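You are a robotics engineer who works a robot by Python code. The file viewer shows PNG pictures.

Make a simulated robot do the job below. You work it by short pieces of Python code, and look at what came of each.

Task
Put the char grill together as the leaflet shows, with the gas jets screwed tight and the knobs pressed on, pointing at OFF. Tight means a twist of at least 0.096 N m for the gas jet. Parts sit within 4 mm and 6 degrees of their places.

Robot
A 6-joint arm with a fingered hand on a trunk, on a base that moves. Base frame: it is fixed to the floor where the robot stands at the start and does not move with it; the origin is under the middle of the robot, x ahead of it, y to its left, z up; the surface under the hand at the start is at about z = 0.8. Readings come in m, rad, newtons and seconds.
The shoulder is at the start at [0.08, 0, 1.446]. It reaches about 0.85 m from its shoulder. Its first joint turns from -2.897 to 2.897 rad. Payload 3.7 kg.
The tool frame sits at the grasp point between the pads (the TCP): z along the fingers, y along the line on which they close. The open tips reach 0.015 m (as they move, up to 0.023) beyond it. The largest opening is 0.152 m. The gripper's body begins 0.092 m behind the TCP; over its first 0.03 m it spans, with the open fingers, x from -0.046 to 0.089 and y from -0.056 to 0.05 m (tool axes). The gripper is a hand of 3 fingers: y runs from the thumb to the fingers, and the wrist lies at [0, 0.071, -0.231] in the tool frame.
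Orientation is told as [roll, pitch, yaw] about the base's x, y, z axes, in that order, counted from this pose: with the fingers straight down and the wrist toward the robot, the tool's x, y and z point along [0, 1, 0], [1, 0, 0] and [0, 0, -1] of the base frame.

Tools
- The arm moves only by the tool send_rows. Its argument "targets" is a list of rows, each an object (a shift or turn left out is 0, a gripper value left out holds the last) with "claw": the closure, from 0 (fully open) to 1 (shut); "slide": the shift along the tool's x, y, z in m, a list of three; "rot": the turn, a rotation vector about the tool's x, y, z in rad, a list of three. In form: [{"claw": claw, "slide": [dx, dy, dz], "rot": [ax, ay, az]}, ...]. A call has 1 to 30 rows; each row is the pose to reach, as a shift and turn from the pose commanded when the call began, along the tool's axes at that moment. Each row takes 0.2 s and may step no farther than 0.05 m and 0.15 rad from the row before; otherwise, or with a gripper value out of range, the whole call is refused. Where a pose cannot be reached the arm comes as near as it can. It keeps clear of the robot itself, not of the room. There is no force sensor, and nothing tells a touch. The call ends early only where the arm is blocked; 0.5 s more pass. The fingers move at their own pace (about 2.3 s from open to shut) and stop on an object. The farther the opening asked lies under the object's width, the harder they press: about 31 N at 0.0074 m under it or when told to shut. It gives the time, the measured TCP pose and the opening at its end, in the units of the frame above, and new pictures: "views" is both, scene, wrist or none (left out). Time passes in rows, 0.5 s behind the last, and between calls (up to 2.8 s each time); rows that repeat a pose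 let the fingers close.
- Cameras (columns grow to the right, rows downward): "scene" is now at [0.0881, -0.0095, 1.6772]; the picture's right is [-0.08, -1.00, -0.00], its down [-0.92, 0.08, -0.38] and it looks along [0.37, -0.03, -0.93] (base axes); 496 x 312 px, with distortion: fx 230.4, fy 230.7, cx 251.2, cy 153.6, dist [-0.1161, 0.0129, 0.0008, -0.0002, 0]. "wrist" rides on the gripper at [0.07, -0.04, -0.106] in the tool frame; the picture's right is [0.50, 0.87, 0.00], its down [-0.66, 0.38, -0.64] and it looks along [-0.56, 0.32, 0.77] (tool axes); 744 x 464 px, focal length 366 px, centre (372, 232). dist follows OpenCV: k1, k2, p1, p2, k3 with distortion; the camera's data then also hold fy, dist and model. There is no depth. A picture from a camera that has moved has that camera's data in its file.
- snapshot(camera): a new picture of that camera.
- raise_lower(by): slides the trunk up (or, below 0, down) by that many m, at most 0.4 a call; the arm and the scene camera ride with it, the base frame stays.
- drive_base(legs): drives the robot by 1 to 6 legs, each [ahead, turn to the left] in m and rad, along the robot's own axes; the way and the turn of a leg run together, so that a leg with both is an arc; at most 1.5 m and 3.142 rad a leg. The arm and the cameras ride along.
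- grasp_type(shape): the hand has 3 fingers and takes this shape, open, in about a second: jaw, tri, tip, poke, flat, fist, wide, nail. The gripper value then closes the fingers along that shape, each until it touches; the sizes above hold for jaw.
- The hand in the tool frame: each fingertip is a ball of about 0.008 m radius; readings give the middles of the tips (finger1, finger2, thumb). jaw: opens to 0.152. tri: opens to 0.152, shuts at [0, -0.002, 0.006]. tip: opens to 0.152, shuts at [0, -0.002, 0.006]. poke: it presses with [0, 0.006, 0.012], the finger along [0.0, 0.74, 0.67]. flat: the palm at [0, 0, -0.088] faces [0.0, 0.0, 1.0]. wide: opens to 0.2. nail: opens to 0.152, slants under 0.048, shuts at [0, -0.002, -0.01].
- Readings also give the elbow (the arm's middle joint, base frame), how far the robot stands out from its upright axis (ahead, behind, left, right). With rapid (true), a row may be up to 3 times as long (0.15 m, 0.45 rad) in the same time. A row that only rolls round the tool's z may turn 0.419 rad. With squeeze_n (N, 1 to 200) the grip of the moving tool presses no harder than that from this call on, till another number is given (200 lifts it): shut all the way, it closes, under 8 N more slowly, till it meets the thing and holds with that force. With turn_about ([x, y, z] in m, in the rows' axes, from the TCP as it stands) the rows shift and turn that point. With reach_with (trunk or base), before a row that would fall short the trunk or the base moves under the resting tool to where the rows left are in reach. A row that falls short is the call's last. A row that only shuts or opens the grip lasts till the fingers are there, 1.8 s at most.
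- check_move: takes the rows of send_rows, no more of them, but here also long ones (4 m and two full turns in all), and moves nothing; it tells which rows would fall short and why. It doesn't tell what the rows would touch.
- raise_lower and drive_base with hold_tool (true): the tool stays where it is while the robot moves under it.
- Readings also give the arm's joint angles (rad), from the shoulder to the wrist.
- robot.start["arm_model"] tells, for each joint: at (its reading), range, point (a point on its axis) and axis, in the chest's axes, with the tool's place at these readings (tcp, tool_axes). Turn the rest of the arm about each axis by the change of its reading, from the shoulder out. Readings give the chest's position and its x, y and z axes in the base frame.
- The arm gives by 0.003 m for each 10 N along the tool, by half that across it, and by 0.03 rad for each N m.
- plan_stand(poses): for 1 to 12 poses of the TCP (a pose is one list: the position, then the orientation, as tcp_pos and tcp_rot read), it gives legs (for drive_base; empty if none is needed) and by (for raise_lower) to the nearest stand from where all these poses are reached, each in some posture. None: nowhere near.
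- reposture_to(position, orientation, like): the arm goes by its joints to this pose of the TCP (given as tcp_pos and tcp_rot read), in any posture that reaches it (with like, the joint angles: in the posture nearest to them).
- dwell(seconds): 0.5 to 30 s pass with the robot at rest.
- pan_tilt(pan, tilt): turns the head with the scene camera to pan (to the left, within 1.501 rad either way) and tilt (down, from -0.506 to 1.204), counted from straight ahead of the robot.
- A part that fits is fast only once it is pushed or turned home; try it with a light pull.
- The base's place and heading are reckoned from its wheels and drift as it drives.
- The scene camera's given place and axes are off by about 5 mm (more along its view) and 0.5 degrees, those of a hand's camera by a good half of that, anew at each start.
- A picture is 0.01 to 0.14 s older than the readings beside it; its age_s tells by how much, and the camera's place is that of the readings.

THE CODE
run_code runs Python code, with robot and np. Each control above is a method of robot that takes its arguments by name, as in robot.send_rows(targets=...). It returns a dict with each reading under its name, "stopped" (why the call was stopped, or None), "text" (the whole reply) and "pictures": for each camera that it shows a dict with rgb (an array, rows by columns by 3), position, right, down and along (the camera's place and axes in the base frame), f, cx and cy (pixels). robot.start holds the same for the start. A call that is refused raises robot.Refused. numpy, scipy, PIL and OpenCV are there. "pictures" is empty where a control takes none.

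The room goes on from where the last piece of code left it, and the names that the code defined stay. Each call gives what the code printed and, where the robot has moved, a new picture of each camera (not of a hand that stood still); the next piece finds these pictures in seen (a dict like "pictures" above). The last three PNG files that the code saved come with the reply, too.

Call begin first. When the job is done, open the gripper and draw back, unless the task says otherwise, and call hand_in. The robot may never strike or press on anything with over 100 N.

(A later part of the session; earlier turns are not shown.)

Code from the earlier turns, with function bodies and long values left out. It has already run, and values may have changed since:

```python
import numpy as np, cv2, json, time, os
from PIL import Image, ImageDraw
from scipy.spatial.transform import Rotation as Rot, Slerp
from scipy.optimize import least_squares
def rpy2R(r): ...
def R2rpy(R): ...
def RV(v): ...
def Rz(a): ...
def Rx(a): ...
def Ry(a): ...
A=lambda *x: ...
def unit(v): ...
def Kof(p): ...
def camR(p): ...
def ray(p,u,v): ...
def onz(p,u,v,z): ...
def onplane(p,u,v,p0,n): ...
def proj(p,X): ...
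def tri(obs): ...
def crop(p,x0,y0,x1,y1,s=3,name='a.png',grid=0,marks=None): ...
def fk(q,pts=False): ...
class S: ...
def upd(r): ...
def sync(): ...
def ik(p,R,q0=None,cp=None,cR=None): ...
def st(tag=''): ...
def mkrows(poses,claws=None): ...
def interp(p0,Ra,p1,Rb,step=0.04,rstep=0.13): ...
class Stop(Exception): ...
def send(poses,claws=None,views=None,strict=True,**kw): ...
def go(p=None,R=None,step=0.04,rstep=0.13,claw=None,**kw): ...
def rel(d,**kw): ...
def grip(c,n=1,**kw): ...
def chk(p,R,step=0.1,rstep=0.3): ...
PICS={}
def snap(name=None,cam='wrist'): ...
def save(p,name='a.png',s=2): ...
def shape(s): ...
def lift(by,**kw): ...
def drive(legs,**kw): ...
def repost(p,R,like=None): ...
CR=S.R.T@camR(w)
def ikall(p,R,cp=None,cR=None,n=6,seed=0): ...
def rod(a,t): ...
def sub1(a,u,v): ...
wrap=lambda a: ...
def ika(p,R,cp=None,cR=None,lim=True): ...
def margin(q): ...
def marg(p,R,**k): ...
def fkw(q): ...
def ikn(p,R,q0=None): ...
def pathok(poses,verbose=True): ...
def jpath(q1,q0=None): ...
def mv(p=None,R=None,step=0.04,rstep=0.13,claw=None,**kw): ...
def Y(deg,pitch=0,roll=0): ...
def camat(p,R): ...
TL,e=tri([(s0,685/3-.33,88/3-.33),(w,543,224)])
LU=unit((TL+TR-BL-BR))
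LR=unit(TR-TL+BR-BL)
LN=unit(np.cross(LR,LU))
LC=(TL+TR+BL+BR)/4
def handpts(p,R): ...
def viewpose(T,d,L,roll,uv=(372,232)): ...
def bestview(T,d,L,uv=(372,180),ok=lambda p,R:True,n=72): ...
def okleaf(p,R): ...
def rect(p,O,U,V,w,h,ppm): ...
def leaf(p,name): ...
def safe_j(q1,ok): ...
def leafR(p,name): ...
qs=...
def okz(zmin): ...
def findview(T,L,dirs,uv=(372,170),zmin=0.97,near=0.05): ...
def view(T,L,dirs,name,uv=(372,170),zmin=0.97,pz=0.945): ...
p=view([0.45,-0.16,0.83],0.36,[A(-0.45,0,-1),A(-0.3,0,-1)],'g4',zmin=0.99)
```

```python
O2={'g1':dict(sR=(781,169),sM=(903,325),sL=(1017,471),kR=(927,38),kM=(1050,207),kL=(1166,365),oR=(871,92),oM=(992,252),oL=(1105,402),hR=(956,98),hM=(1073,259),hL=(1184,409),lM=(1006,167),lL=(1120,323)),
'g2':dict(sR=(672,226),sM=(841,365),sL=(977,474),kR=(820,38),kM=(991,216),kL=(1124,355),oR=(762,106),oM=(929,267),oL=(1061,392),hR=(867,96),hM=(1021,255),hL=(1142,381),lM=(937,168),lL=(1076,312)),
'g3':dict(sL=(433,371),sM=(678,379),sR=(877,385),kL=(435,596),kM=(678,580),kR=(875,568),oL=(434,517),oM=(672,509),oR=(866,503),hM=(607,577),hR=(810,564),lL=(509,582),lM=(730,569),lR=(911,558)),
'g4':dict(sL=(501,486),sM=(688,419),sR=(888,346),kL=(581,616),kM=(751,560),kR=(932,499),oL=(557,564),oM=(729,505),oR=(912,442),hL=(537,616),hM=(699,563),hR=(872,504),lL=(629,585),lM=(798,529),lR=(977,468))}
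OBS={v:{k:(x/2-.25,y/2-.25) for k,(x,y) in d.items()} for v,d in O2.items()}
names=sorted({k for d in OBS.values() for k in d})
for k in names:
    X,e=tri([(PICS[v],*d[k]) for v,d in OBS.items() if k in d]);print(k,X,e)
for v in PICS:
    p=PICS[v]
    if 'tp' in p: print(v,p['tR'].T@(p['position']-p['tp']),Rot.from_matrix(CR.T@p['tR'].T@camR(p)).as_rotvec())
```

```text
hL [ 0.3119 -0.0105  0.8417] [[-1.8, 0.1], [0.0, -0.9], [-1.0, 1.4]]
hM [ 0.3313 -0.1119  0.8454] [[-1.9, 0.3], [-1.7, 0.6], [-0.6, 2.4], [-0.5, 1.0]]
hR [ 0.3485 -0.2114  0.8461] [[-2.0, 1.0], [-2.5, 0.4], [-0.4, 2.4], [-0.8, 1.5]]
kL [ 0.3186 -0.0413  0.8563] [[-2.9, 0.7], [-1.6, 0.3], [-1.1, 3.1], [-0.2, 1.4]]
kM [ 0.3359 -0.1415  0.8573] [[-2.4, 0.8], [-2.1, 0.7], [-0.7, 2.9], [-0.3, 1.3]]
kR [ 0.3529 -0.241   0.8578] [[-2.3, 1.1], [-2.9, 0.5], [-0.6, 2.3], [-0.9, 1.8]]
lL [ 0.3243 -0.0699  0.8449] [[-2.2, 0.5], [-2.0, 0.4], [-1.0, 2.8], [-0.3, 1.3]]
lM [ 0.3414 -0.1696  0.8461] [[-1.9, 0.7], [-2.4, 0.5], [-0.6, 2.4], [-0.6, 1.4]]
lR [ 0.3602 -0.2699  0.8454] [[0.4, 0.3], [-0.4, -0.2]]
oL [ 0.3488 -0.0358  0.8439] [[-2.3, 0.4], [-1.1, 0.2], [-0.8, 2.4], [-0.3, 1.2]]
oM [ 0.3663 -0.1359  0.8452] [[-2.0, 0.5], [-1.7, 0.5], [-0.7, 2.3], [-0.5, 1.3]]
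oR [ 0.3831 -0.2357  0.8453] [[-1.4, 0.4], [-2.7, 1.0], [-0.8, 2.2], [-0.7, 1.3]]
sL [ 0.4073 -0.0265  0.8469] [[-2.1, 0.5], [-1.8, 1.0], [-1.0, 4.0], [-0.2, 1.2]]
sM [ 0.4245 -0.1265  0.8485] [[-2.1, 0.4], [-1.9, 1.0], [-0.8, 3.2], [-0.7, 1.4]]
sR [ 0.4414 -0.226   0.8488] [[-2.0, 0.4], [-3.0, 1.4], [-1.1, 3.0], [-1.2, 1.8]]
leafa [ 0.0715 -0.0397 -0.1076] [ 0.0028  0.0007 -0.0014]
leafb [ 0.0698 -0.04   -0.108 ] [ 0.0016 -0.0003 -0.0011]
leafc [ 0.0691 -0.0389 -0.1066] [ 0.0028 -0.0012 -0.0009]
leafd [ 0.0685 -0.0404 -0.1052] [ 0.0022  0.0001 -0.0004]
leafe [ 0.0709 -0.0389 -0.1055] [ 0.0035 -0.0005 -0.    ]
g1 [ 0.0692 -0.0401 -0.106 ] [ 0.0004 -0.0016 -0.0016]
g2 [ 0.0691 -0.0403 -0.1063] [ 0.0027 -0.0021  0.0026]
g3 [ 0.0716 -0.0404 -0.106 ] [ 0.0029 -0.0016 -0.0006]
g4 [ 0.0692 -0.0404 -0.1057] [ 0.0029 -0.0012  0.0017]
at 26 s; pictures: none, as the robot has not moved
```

```python
for i in range(2):
    r=robot.snapshot(camera='wrist');print({k:v for k,v in r.items() if k not in('pictures','text')});print(r['pictures']['wrist']['position'],r['pictures']['wrist']['along'])
print(S.p,R2rpy(S.R),PICS['g4']['position'],PICS['g4']['along'])
r=robot.dwell(seconds=1);print(r['tcp_pos'],r['tcp_rot'],r['joint angles'],r['chest position'],r['robot x, y, heading'])
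r=robot.dwell(seconds=1);print(r['tcp_pos'],r['tcp_rot'],r['joint angles'],r['chest position'],r['robot x, y, heading'])
r=robot.send_rows(targets=[{}],views='wrist');print(r['tcp_pos'],r['tcp_rot'],r['pictures']['wrist']['position']);R=rpy2R(r['tcp_rot']);print(R.T@(r['pictures']['wrist']['position']-A(r['tcp_pos'])))
def corr(p,x):
    C=camR(p);q=dict(p);C2=C@RV(x[3:6]);q['position']=p['position']+C@x[:3];q['right'],q['down'],q['along']=C2.T
    if len(x)>6:q['f']=p['f']*(1+x[6])
    return q
X0=np.array([tri([(PICS[v],*d[k]) for v,d in OBS.items() if k in d])[0] for k in names])
def f(x):
    X=x[6:].reshape(-1,3);res=[]
    for v,d in OBS.items():
        p=corr(PICS[v],x[:6])
        for k,uv in d.items(): res+=list(proj(p,X[names.index(k)])-uv)
    return np.r_[res,x[:3]/0.003*0.5,x[3:6]/0.005*0.5]
s=least_squares(f,np.r_[np.zeros(6),X0.ravel()]);print(s.x[:6],np.std(s.fun))
for k,X in zip(names,s.x[6:].reshape(-1,3)):print(k,X)
```

```text
{'stopped': None, 'taken': ''}
[ 0.5992 -0.1595  1.1588] [-0.5524  0.0267 -0.8332]
{'stopped': None, 'taken': ''}
[ 0.5992 -0.1595  1.1588] [-0.5524  0.0267 -0.8332]
[ 0.5314 -0.1577  1.0448] [ 0.146 -0.016 -2.269] [ 0.5992 -0.1595  1.1588] [-0.5524  0.0267 -0.8332]
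[0.5312, -0.1577, 1.0447] [0.148, -0.014, -2.268] [0.454, 0.438, 0.0, 1.623, 0.632, -1.7, 1.96] [0.0001, 0.0008, 1.4755] [0.0009, -0.0025, -0.008]
[0.5311, -0.1576, 1.0448] [0.148, -0.014, -2.268] [0.454, 0.438, 0.0, 1.621, 0.632, -1.7, 1.96] [-0.0001, 0.0009, 1.4755] [0.0009, -0.0025, -0.008]
[0.5312, -0.1577, 1.0448] [0.148, -0.014, -2.268] [ 0.5985 -0.1594  1.1596]
[ 0.0691 -0.0403 -0.1063]
[-0.0008  0.0022  0.0007  0.0015 -0.0027  0.0013] 0.30492151116564525
hL [ 0.3154 -0.011   0.8448]
hM [ 0.3322 -0.1106  0.846 ]
hR [ 0.349  -0.2099  0.8464]
kL [ 0.3199 -0.0405  0.8574]
kM [ 0.3367 -0.1401  0.8578]
kR [ 0.3532 -0.2395  0.858 ]
lL [ 0.3254 -0.0688  0.8458]
lM [ 0.342  -0.1682  0.8465]
lR [ 0.3583 -0.2679  0.8452]
oL [ 0.3499 -0.035   0.8448]
oM [ 0.367  -0.1347  0.8457]
oR [ 0.3834 -0.2343  0.8454]
sL [ 0.4083 -0.0258  0.8478]
sM [ 0.4251 -0.1254  0.849 ]
sR [ 0.4416 -0.2248  0.849 ]
at 29 s; pictures: scene, wrist
```

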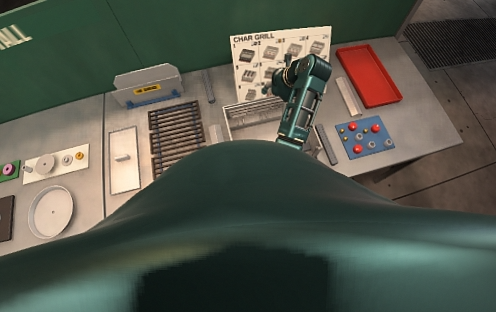

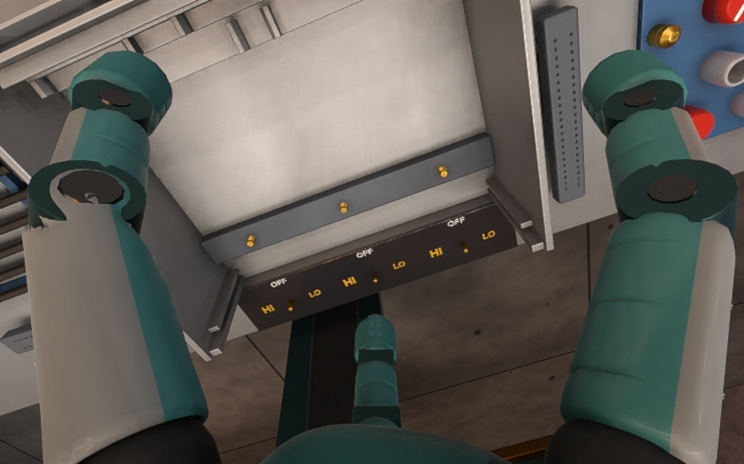

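```python
lib=r'''
def corr(p,x):
    C=camR(p);q=dict(p);C2=C@RV(x[3:6]);q['position']=p['position']+C@x[:3];q['right'],q['down'],q['along']=C2.T
    return q
HE=[]
def snap(name=None,cam='wrist',hand=True):
    p=robot.snapshot(camera=cam)['pictures'][cam]
    if cam=='wrist':
        C=camR(p);u_,_,v_=np.linalg.svd(C);C=u_@v_
        HE.append(np.r_[S.R.T@(p['position']-S.p),Rot.from_matrix(CR0.T@S.R.T@C).as_rotvec()])
        raw={k:v for k,v in p.items() if k!='rgb'}
        tR=C@CRN.T;tp=p['position']-tR@CPN
        p=corr(p,XC);p['raw']=raw;p['tp']=tp;p['tR']=tR;p['rp']=S.p.copy();p['rR']=S.R.copy();p['tips']=S.tips.copy();p['base']=S.base.copy()
        S.pe,S.Re=tp,tR
    if name: PICS[name]=p
    return p
'''
open('lib4.py','w').write(lib); exec(lib)
XC=s.x[:6].copy()
CR0=np.array([[0.5,0.8660254,0],[-0.66341,0.38302,-0.64279],[-0.55667,0.32139,0.76604]]).T
u_,_,v_=np.linalg.svd(CR0);CR0=u_@v_
for v in list(PICS):
    p=PICS[v]
    if 'tp' in p:
        HE.append(np.r_[p['tR'].T@(p['position']-p['tp']),Rot.from_matrix(CR0.T@p['tR'].T@camR(p)).as_rotvec()])
        raw={k:x for k,x in p.items() if k!='rgb'};PICS[v]=corr(p,XC);PICS[v]['raw']=raw
print(np.mean(HE,0),np.std(HE,0))
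CPN=np.mean(HE,0)[:3];CRN=CR0@RV(np.mean(HE,0)[3:])
CP=CPN+CRN@XC[:3];CR=CRN@RV(XC[3:])
upd(r)
p=view([0.49,-0.55,0.81],0.27,[A(0.1,-0.2,-1),A(0.2,-0.3,-1),A(0.2,-0.5,-1)],'m1',zmin=0.93,pz=0.95);
if p: save(p,'a.png')
p=view([0.49,-0.55,0.81],0.27,[A(-0.4,-0.2,-1),A(-0.4,-0.4,-1)],'m2',zmin=0.90,pz=0.90);
if p: save(p,'b.png')
```

```text
[ 0.0699 -0.0399 -0.1063 -0.0015 -0.0002 -0.0001] [0.0011 0.0006 0.0009 0.0009 0.0009 0.0014]
no view m1
no view m2
at 29 s; pictures: none, as the robot has not moved
```

```python
GA=np.arctan2(0.4416-0.4083,0.2248-0.0258);GO=A(0.4250,-0.1253,0);print(np.degrees(GA))
def G2W(g): return GO+np.array(g,float)@Rz(GA).T
def W2G(w): return (np.array(w,float)-GO)@Rz(GA)
def GD(d): return Rz(GA)@A(d)
p=view(G2W([0.18,0.0,0.87]),0.27,[GD([0.7,0,-1]),GD([0.5,0,-1])],'g5',zmin=0.96);
if p: save(p,'a.png')
p=view(G2W([0.18,0.0,0.87]),0.27,[GD([0.05,0,-1]),GD([0.2,0,-1])],'g6',zmin=0.96);
if p: save(p,'b.png')
p=view(G2W([0.18,0.05,0.87]),0.27,[GD([0.5,0.6,-1]),GD([0.3,0.5,-1])],'g7',zmin=0.96);
if p: save(p,'c.png')
```

```text
9.49966973276985
min leaf clearance 0.161 min z 0.962 34
 t=36 p [ 0.533  -0.1009  0.9888] rpy [-0.146  0.163  1.521] w=0.1519 err(mm) [-0.4  0.6 -1. ] rot [-0.004  0.    -0.   ] q [-0.02  0.39  0.    1.43 -0.87 -1.67 -1.62] stop None
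min leaf clearance 0.155 min z 0.96 10
 t=39 p [ 0.5943 -0.0835  1.0084] rpy [0.443 0.293 2.693] w=0.1519 err(mm) [-0.4 -0.   0.7] rot [-0.001  0.002  0.005] q [-0.14  0.46  0.    1.26 -0.93 -1.13 -2.5 ] stop None
min leaf clearance 0.159 min z 0.958 6
 t=40 p [ 0.5517 -0.1089  0.9875] rpy [-0.183  0.103  2.323] w=0.1519 err(mm) [-0.8 -0.2  1.2] rot [-0.006 -0.004 -0.   ] q [ 0.18  0.27  0.    1.63 -0.35 -1.16 -2.43] stop None
at 40 s; pictures: scene, wrist, a.png, b.png, c.png
```

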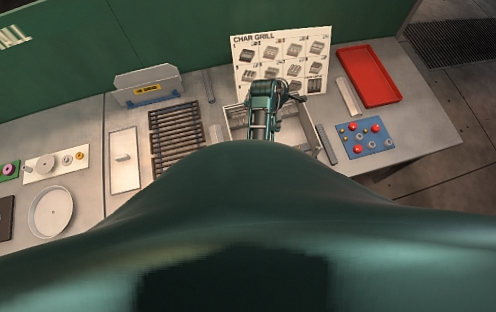

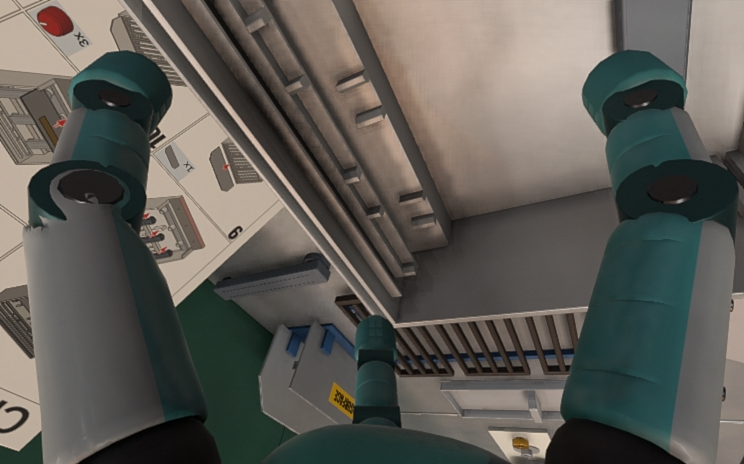

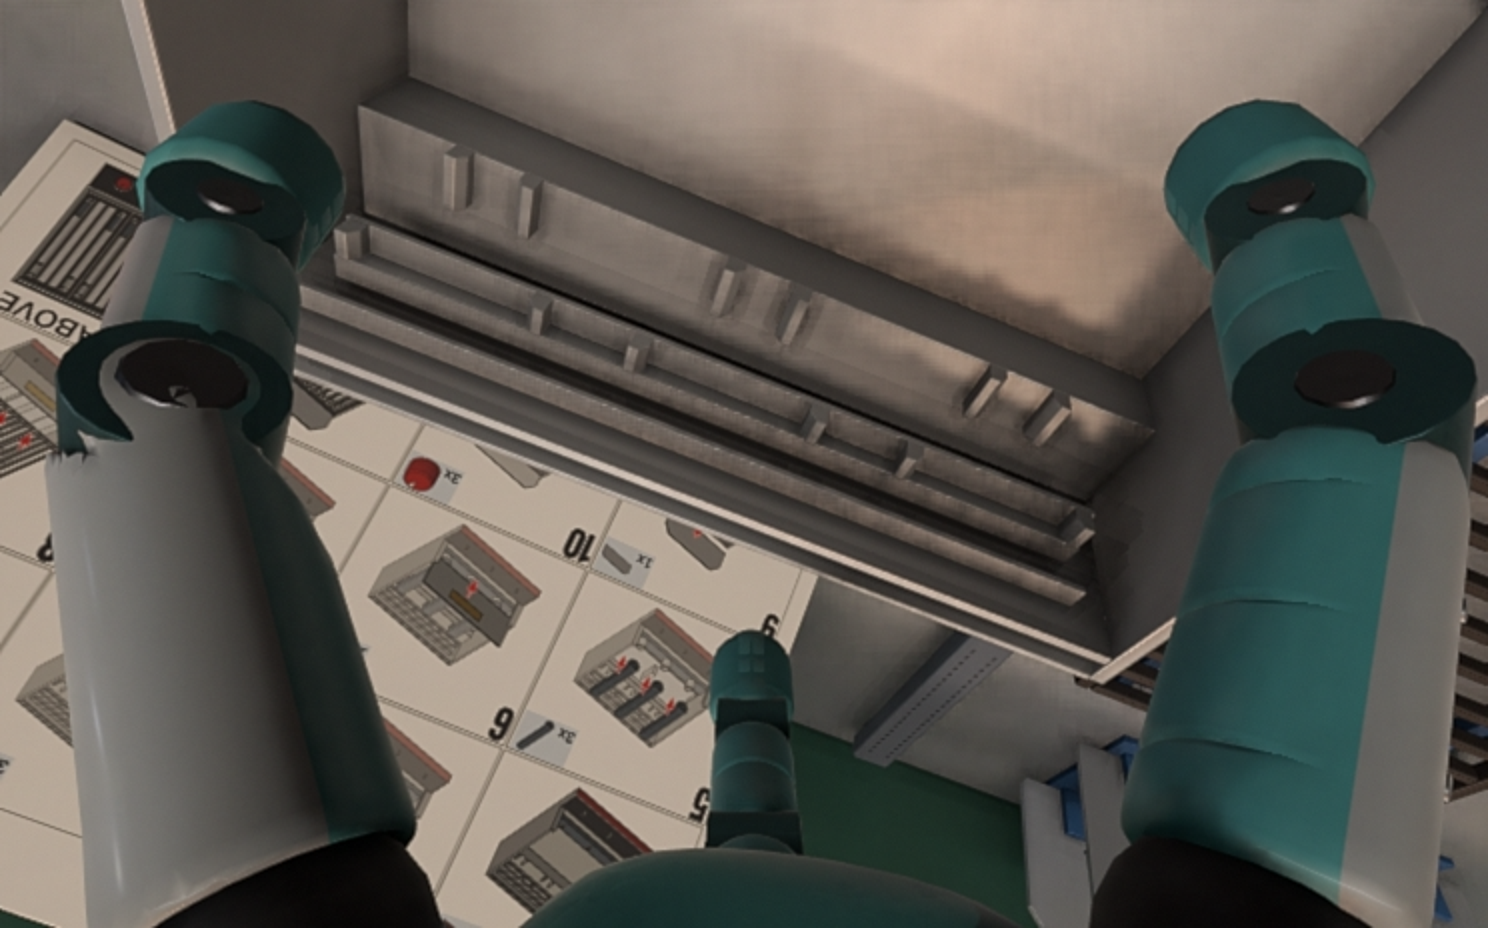

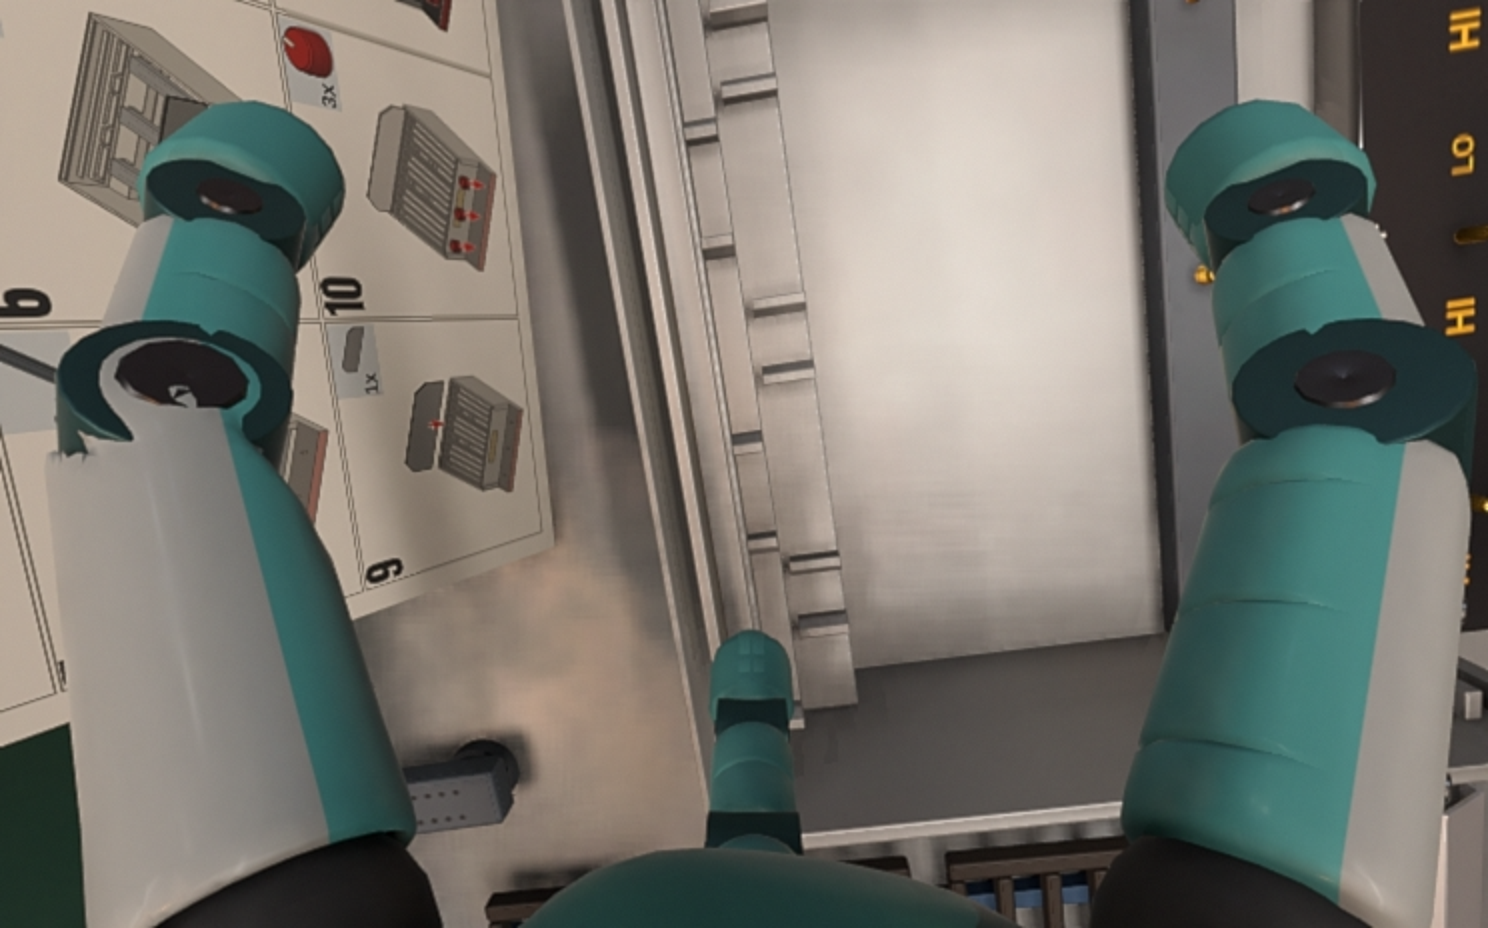

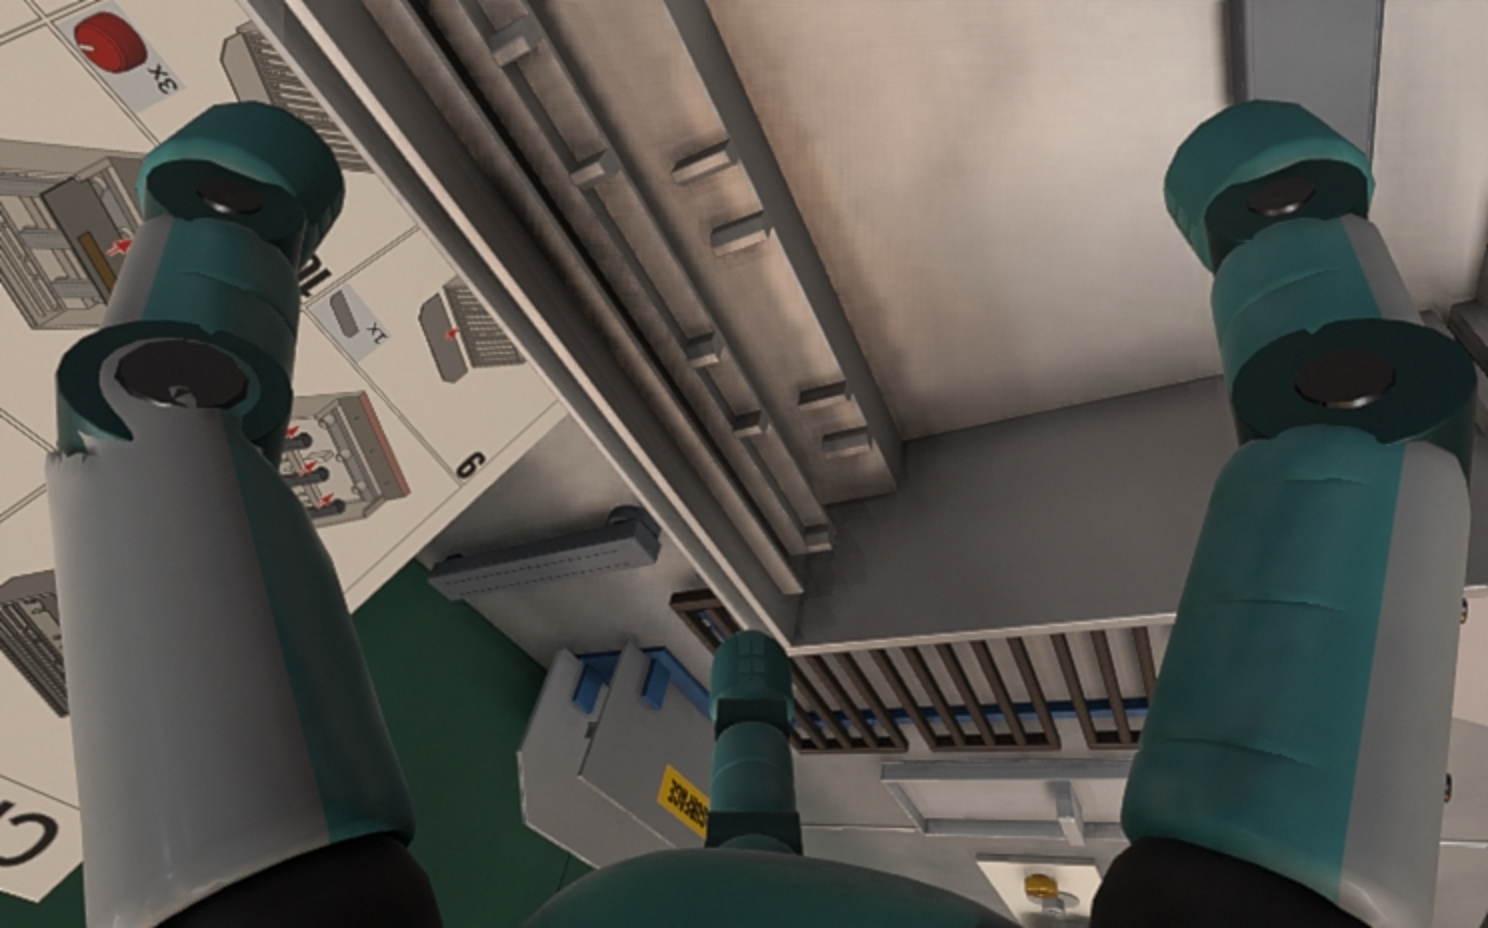

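```python
def T2(**kw):
    X,e=tri([(PICS[v],x/2-.25,y/2-.25) for v,(x,y) in kw.items()]);return (W2G(X)*1000).round(1),e
print('ledge top L',T2(g5=(1153,431),g7=(897,490),g6=(857,703),g1=(850,722),g2=(847,699)))
print('ledge bot L',T2(g5=(1141,380),g7=(903,440),g6=(855,668),g1=(847,690),g2=(838,662)))
print('ledge top R',T2(g5=(360,107),g1=(485,290),g3=(1001,63)))
print('ledge bot R',T2(g5=(409,75),g1=(502,291),g3=(958,87)))
print('manif top LF',T2(g1=(1085,519),g2=(1045,495),g4=(434,525)))
print('manif top LB',T2(g1=(1043,553),g2=(1008,529),g4=(404,488)))
print('manif top RF',T2(g1=(741,73),g2=(597,109),g4=(990,324),g3=(950,415)))
print('manif top RB',T2(g1=(696,113),g4=(979,269),g3=(953,358)))
print('post R front',T2(g2=(653,33),g3=(1061,513),g4=(1075,493)))
print('post R rear',T2(g2=(633,70),g3=(1036,479),g4=(1053,446)))
print('post L rear',T2(g1=(1194,518),g2=(1153,540),g4=(428,656)))
print('wall R front top',T2(g3=(1084,521),g4=(1101,499),g2=(634,4)))
print('grate ledge L',T2(g5=(1085,592),g7=(803,590)))
print('rad ledge R',T2(g5=(348,214),g1=(441,336)))
print('wall top RB',T2(g1=(313,355),leafe=(2*467,2*257)))
print('panel LF',T2(g2=(1217,368),g4=(518,660)))
print('panel RF',T2(g3=(951,605),g4=(1034,490)))
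crop(PICS['g5'],380,150,620,360,6,'a.png',grid=20)
crop(PICS['g6'],270,0,440,240,6,'b.png',grid=20)
crop(PICS['g5'],130,20,370,220,6,'c.png',grid=20)
```

```text
ledge top L (array([157. , 154. , 854.9]), [[2.0, -1.7], [0.4, -0.5], [-1.7, -0.8], [0.5, -1.0], [-0.2, 2.2]])
ledge bot L (array([154.1, 152.3, 825.8]), [[1.5, -2.5], [0.9, 0.2], [-1.0, -1.1], [-0.4, 0.4], [-0.1, 1.4]])
ledge top R (array([ 153. , -147.8,  864.4]), [[-1.2, -0.6], [0.2, 0.1], [-0.5, -0.2]])
ledge bot R (array([ 155.3, -152.2,  825.7]), [[-0.3, -0.0], [-0.1, 0.5], [0.0, 0.6]])
manif top LF (array([-14.4, 151. , 837.4]), [[-0.8, 0.4], [0.8, -0.1], [0.4, 0.0]])
manif top LB (array([ 13.9, 150.7, 839. ]), [[0.1, -0.9], [0.5, 0.5], [-0.4, -0.7]])
manif top RF (array([ -14.8, -151.3,  838.5]), [[-0.4, 0.3], [-2.5, 0.2], [-0.5, 1.4], [-0.8, 0.7]])
manif top RB (array([  15.5, -151.3,  838.9]), [[-0.6, 0.4], [-0.1, 0.3], [0.0, 0.5]])
post R front (array([ -50.2, -147.1,  928.7]), [[-0.3, 0.3], [0.6, 0.6], [-0.7, -0.4]])
post R rear (array([ -38.1, -146.9,  911.7]), [[-1.8, 0.2], [-0.2, 0.5], [-0.7, 0.6]])
post L rear (array([-37.6, 146.7, 911.4]), [[-0.5, 0.5], [0.6, -0.0], [0.5, -0.0]])
wall R front top (array([ -52.5, -154.7,  934. ]), [[0.9, 0.3], [-0.9, -0.5], [0.1, -0.2]])
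grate ledge L (array([188.1, 137.5, 917.6]), [[-0.0, -1.0], [-0.4, 0.8]])
rad ledge R (array([ 178.6, -139.1,  887.4]), [[-0.3, -0.4], [0.0, 0.3]])
wall top RB (array([ 212.5, -156.7,  930.3]), [[-1.2, -0.2], [1.4, -0.8]])
panel LF (array([-118.6,  159.2,  842.3]), [[0.5, 0.3], [0.3, -0.4]])
panel RF (array([-117. , -157.1,  844.9]), [[0.3, 0.2], [-0.3, -0.2]])
at 40 s; pictures: a.png, b.png, c.png
```

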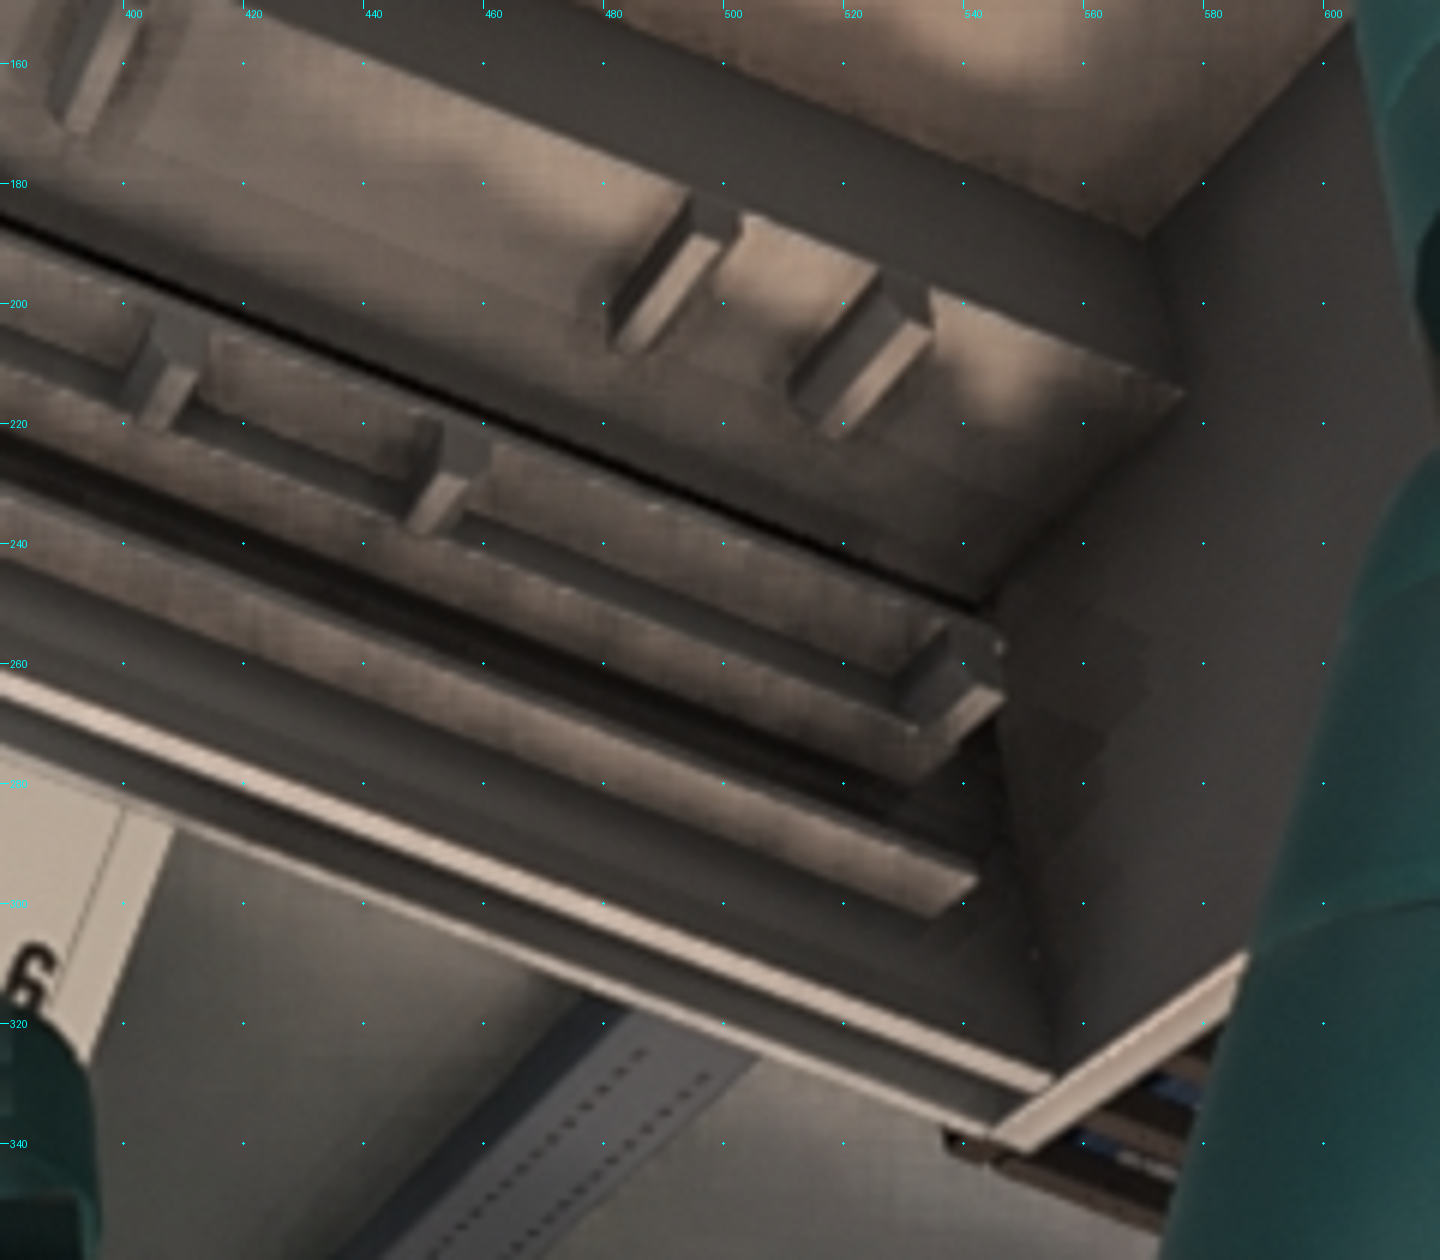

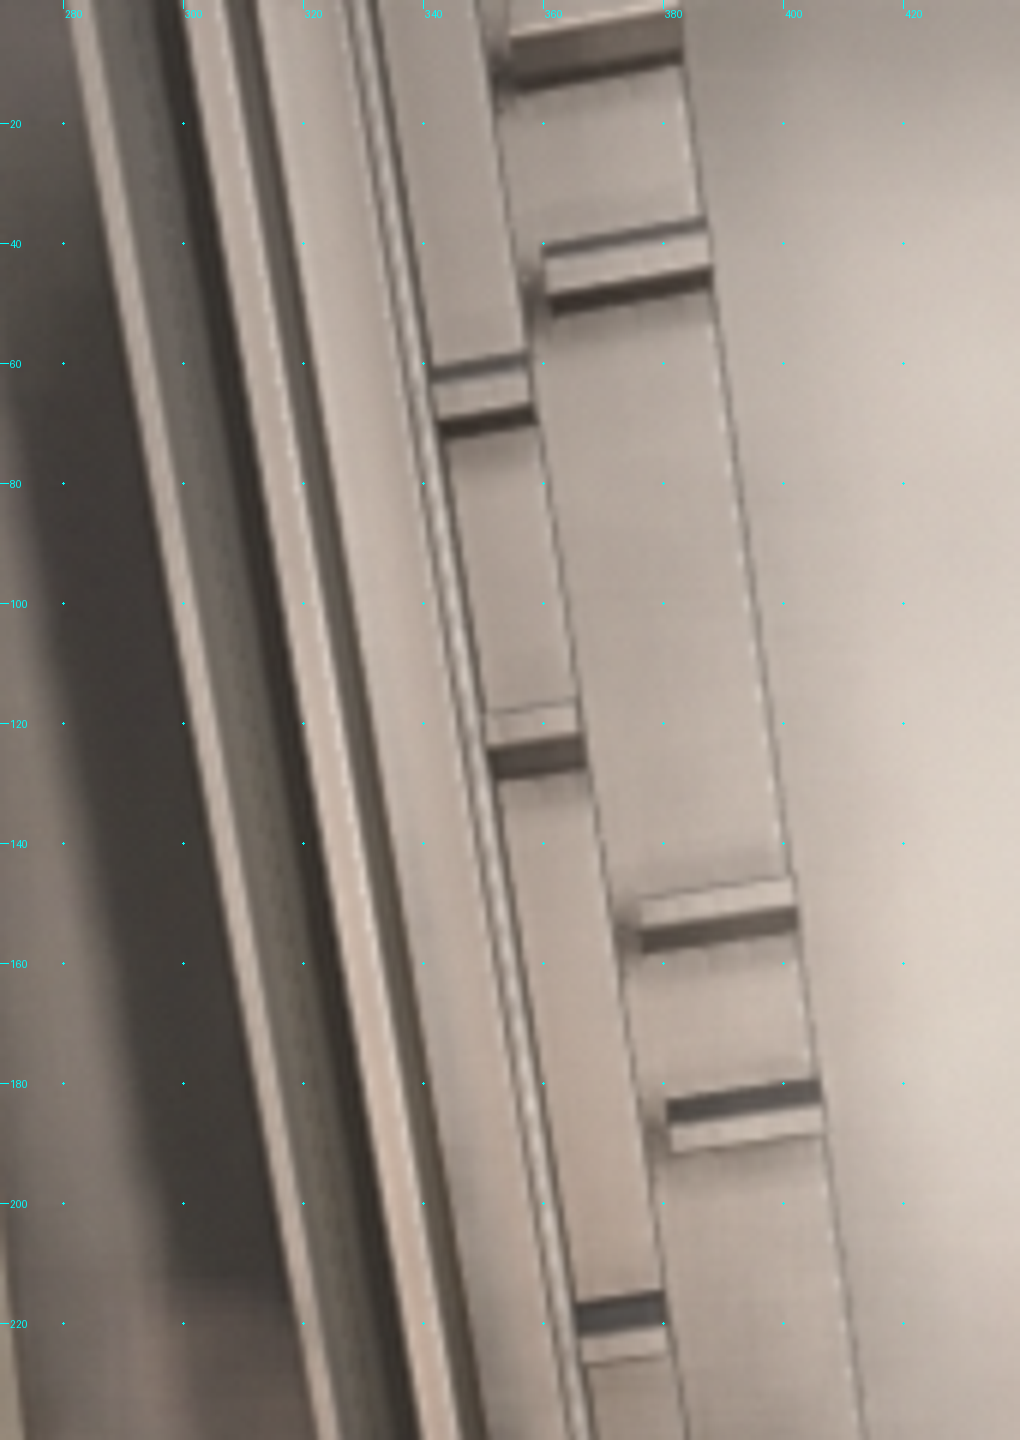

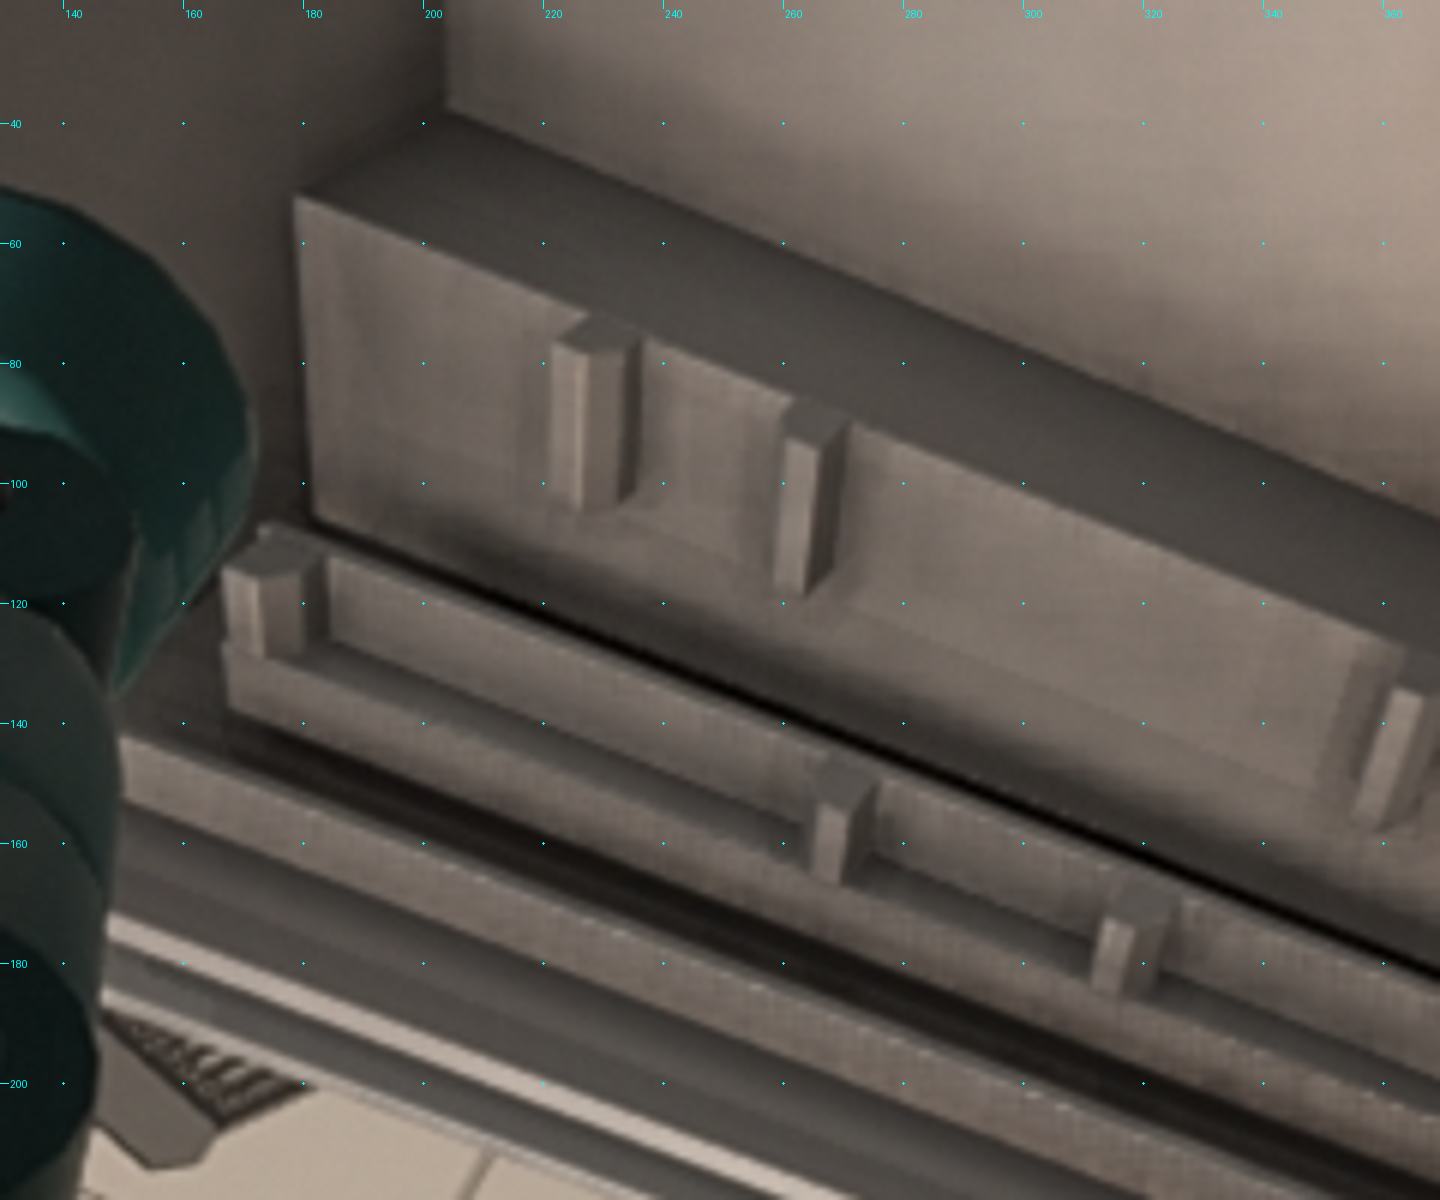

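```python
rel([-0.03,0,0.05])
p=view([0.47,0.14,0.82],0.36,[A(0,0.1,-1),A(0.15,0.2,-1)],'l1',zmin=0.97);
if p: save(p,'a.png')
p=view([0.53,0.3,0.82],0.38,[A(0.1,0.1,-1),A(0.2,0.2,-1),A(0.3,0.3,-1)],'l2',zmin=0.97);
if p: save(p,'b.png')
p=view([0.78,0.3,0.85],0.38,[A(0.6,0.2,-1),A(0.8,0.3,-1),A(1,0.3,-1)],'l3',zmin=1.0);
if p: save(p,'c.png')
```

```text
min leaf clearance 0.226 min z 1.006 7
 t=43 p [0.4637 0.1292 1.0474] rpy [0.372 0.247 3.027] w=0.1519 err(mm) [-0.7 -0.1 -0.5] rot [-0.004 -0.003 -0.002] q [-0.7   0.21  0.    1.84 -0.88 -1.51 -2.63] stop None
min leaf clearance 0.239 min z 1.008 5
 t=45 p [0.4945 0.2861 1.0655] rpy [ 0.41   0.383 -2.828] w=0.1519 err(mm) [-0.9  1.9  0.3] rot [-0.003 -0.005 -0.   ] q [-0.92  0.37  0.    1.59 -0.9  -1.23 -2.64] stop None
min leaf clearance 0.137 min z 1.002 6
 t=46 p [0.6478 0.2676 1.0554] rpy [ 0.411  0.815 -2.93 ] w=0.1519 err(mm) [ 1.8 -0.3 -1. ] rot [-0.001 -0.     0.   ] q [-0.74  0.57  0.    0.92 -1.63 -0.84 -1.75] stop None
at 46 s; pictures: scene, wrist, a.png, b.png, c.png
```

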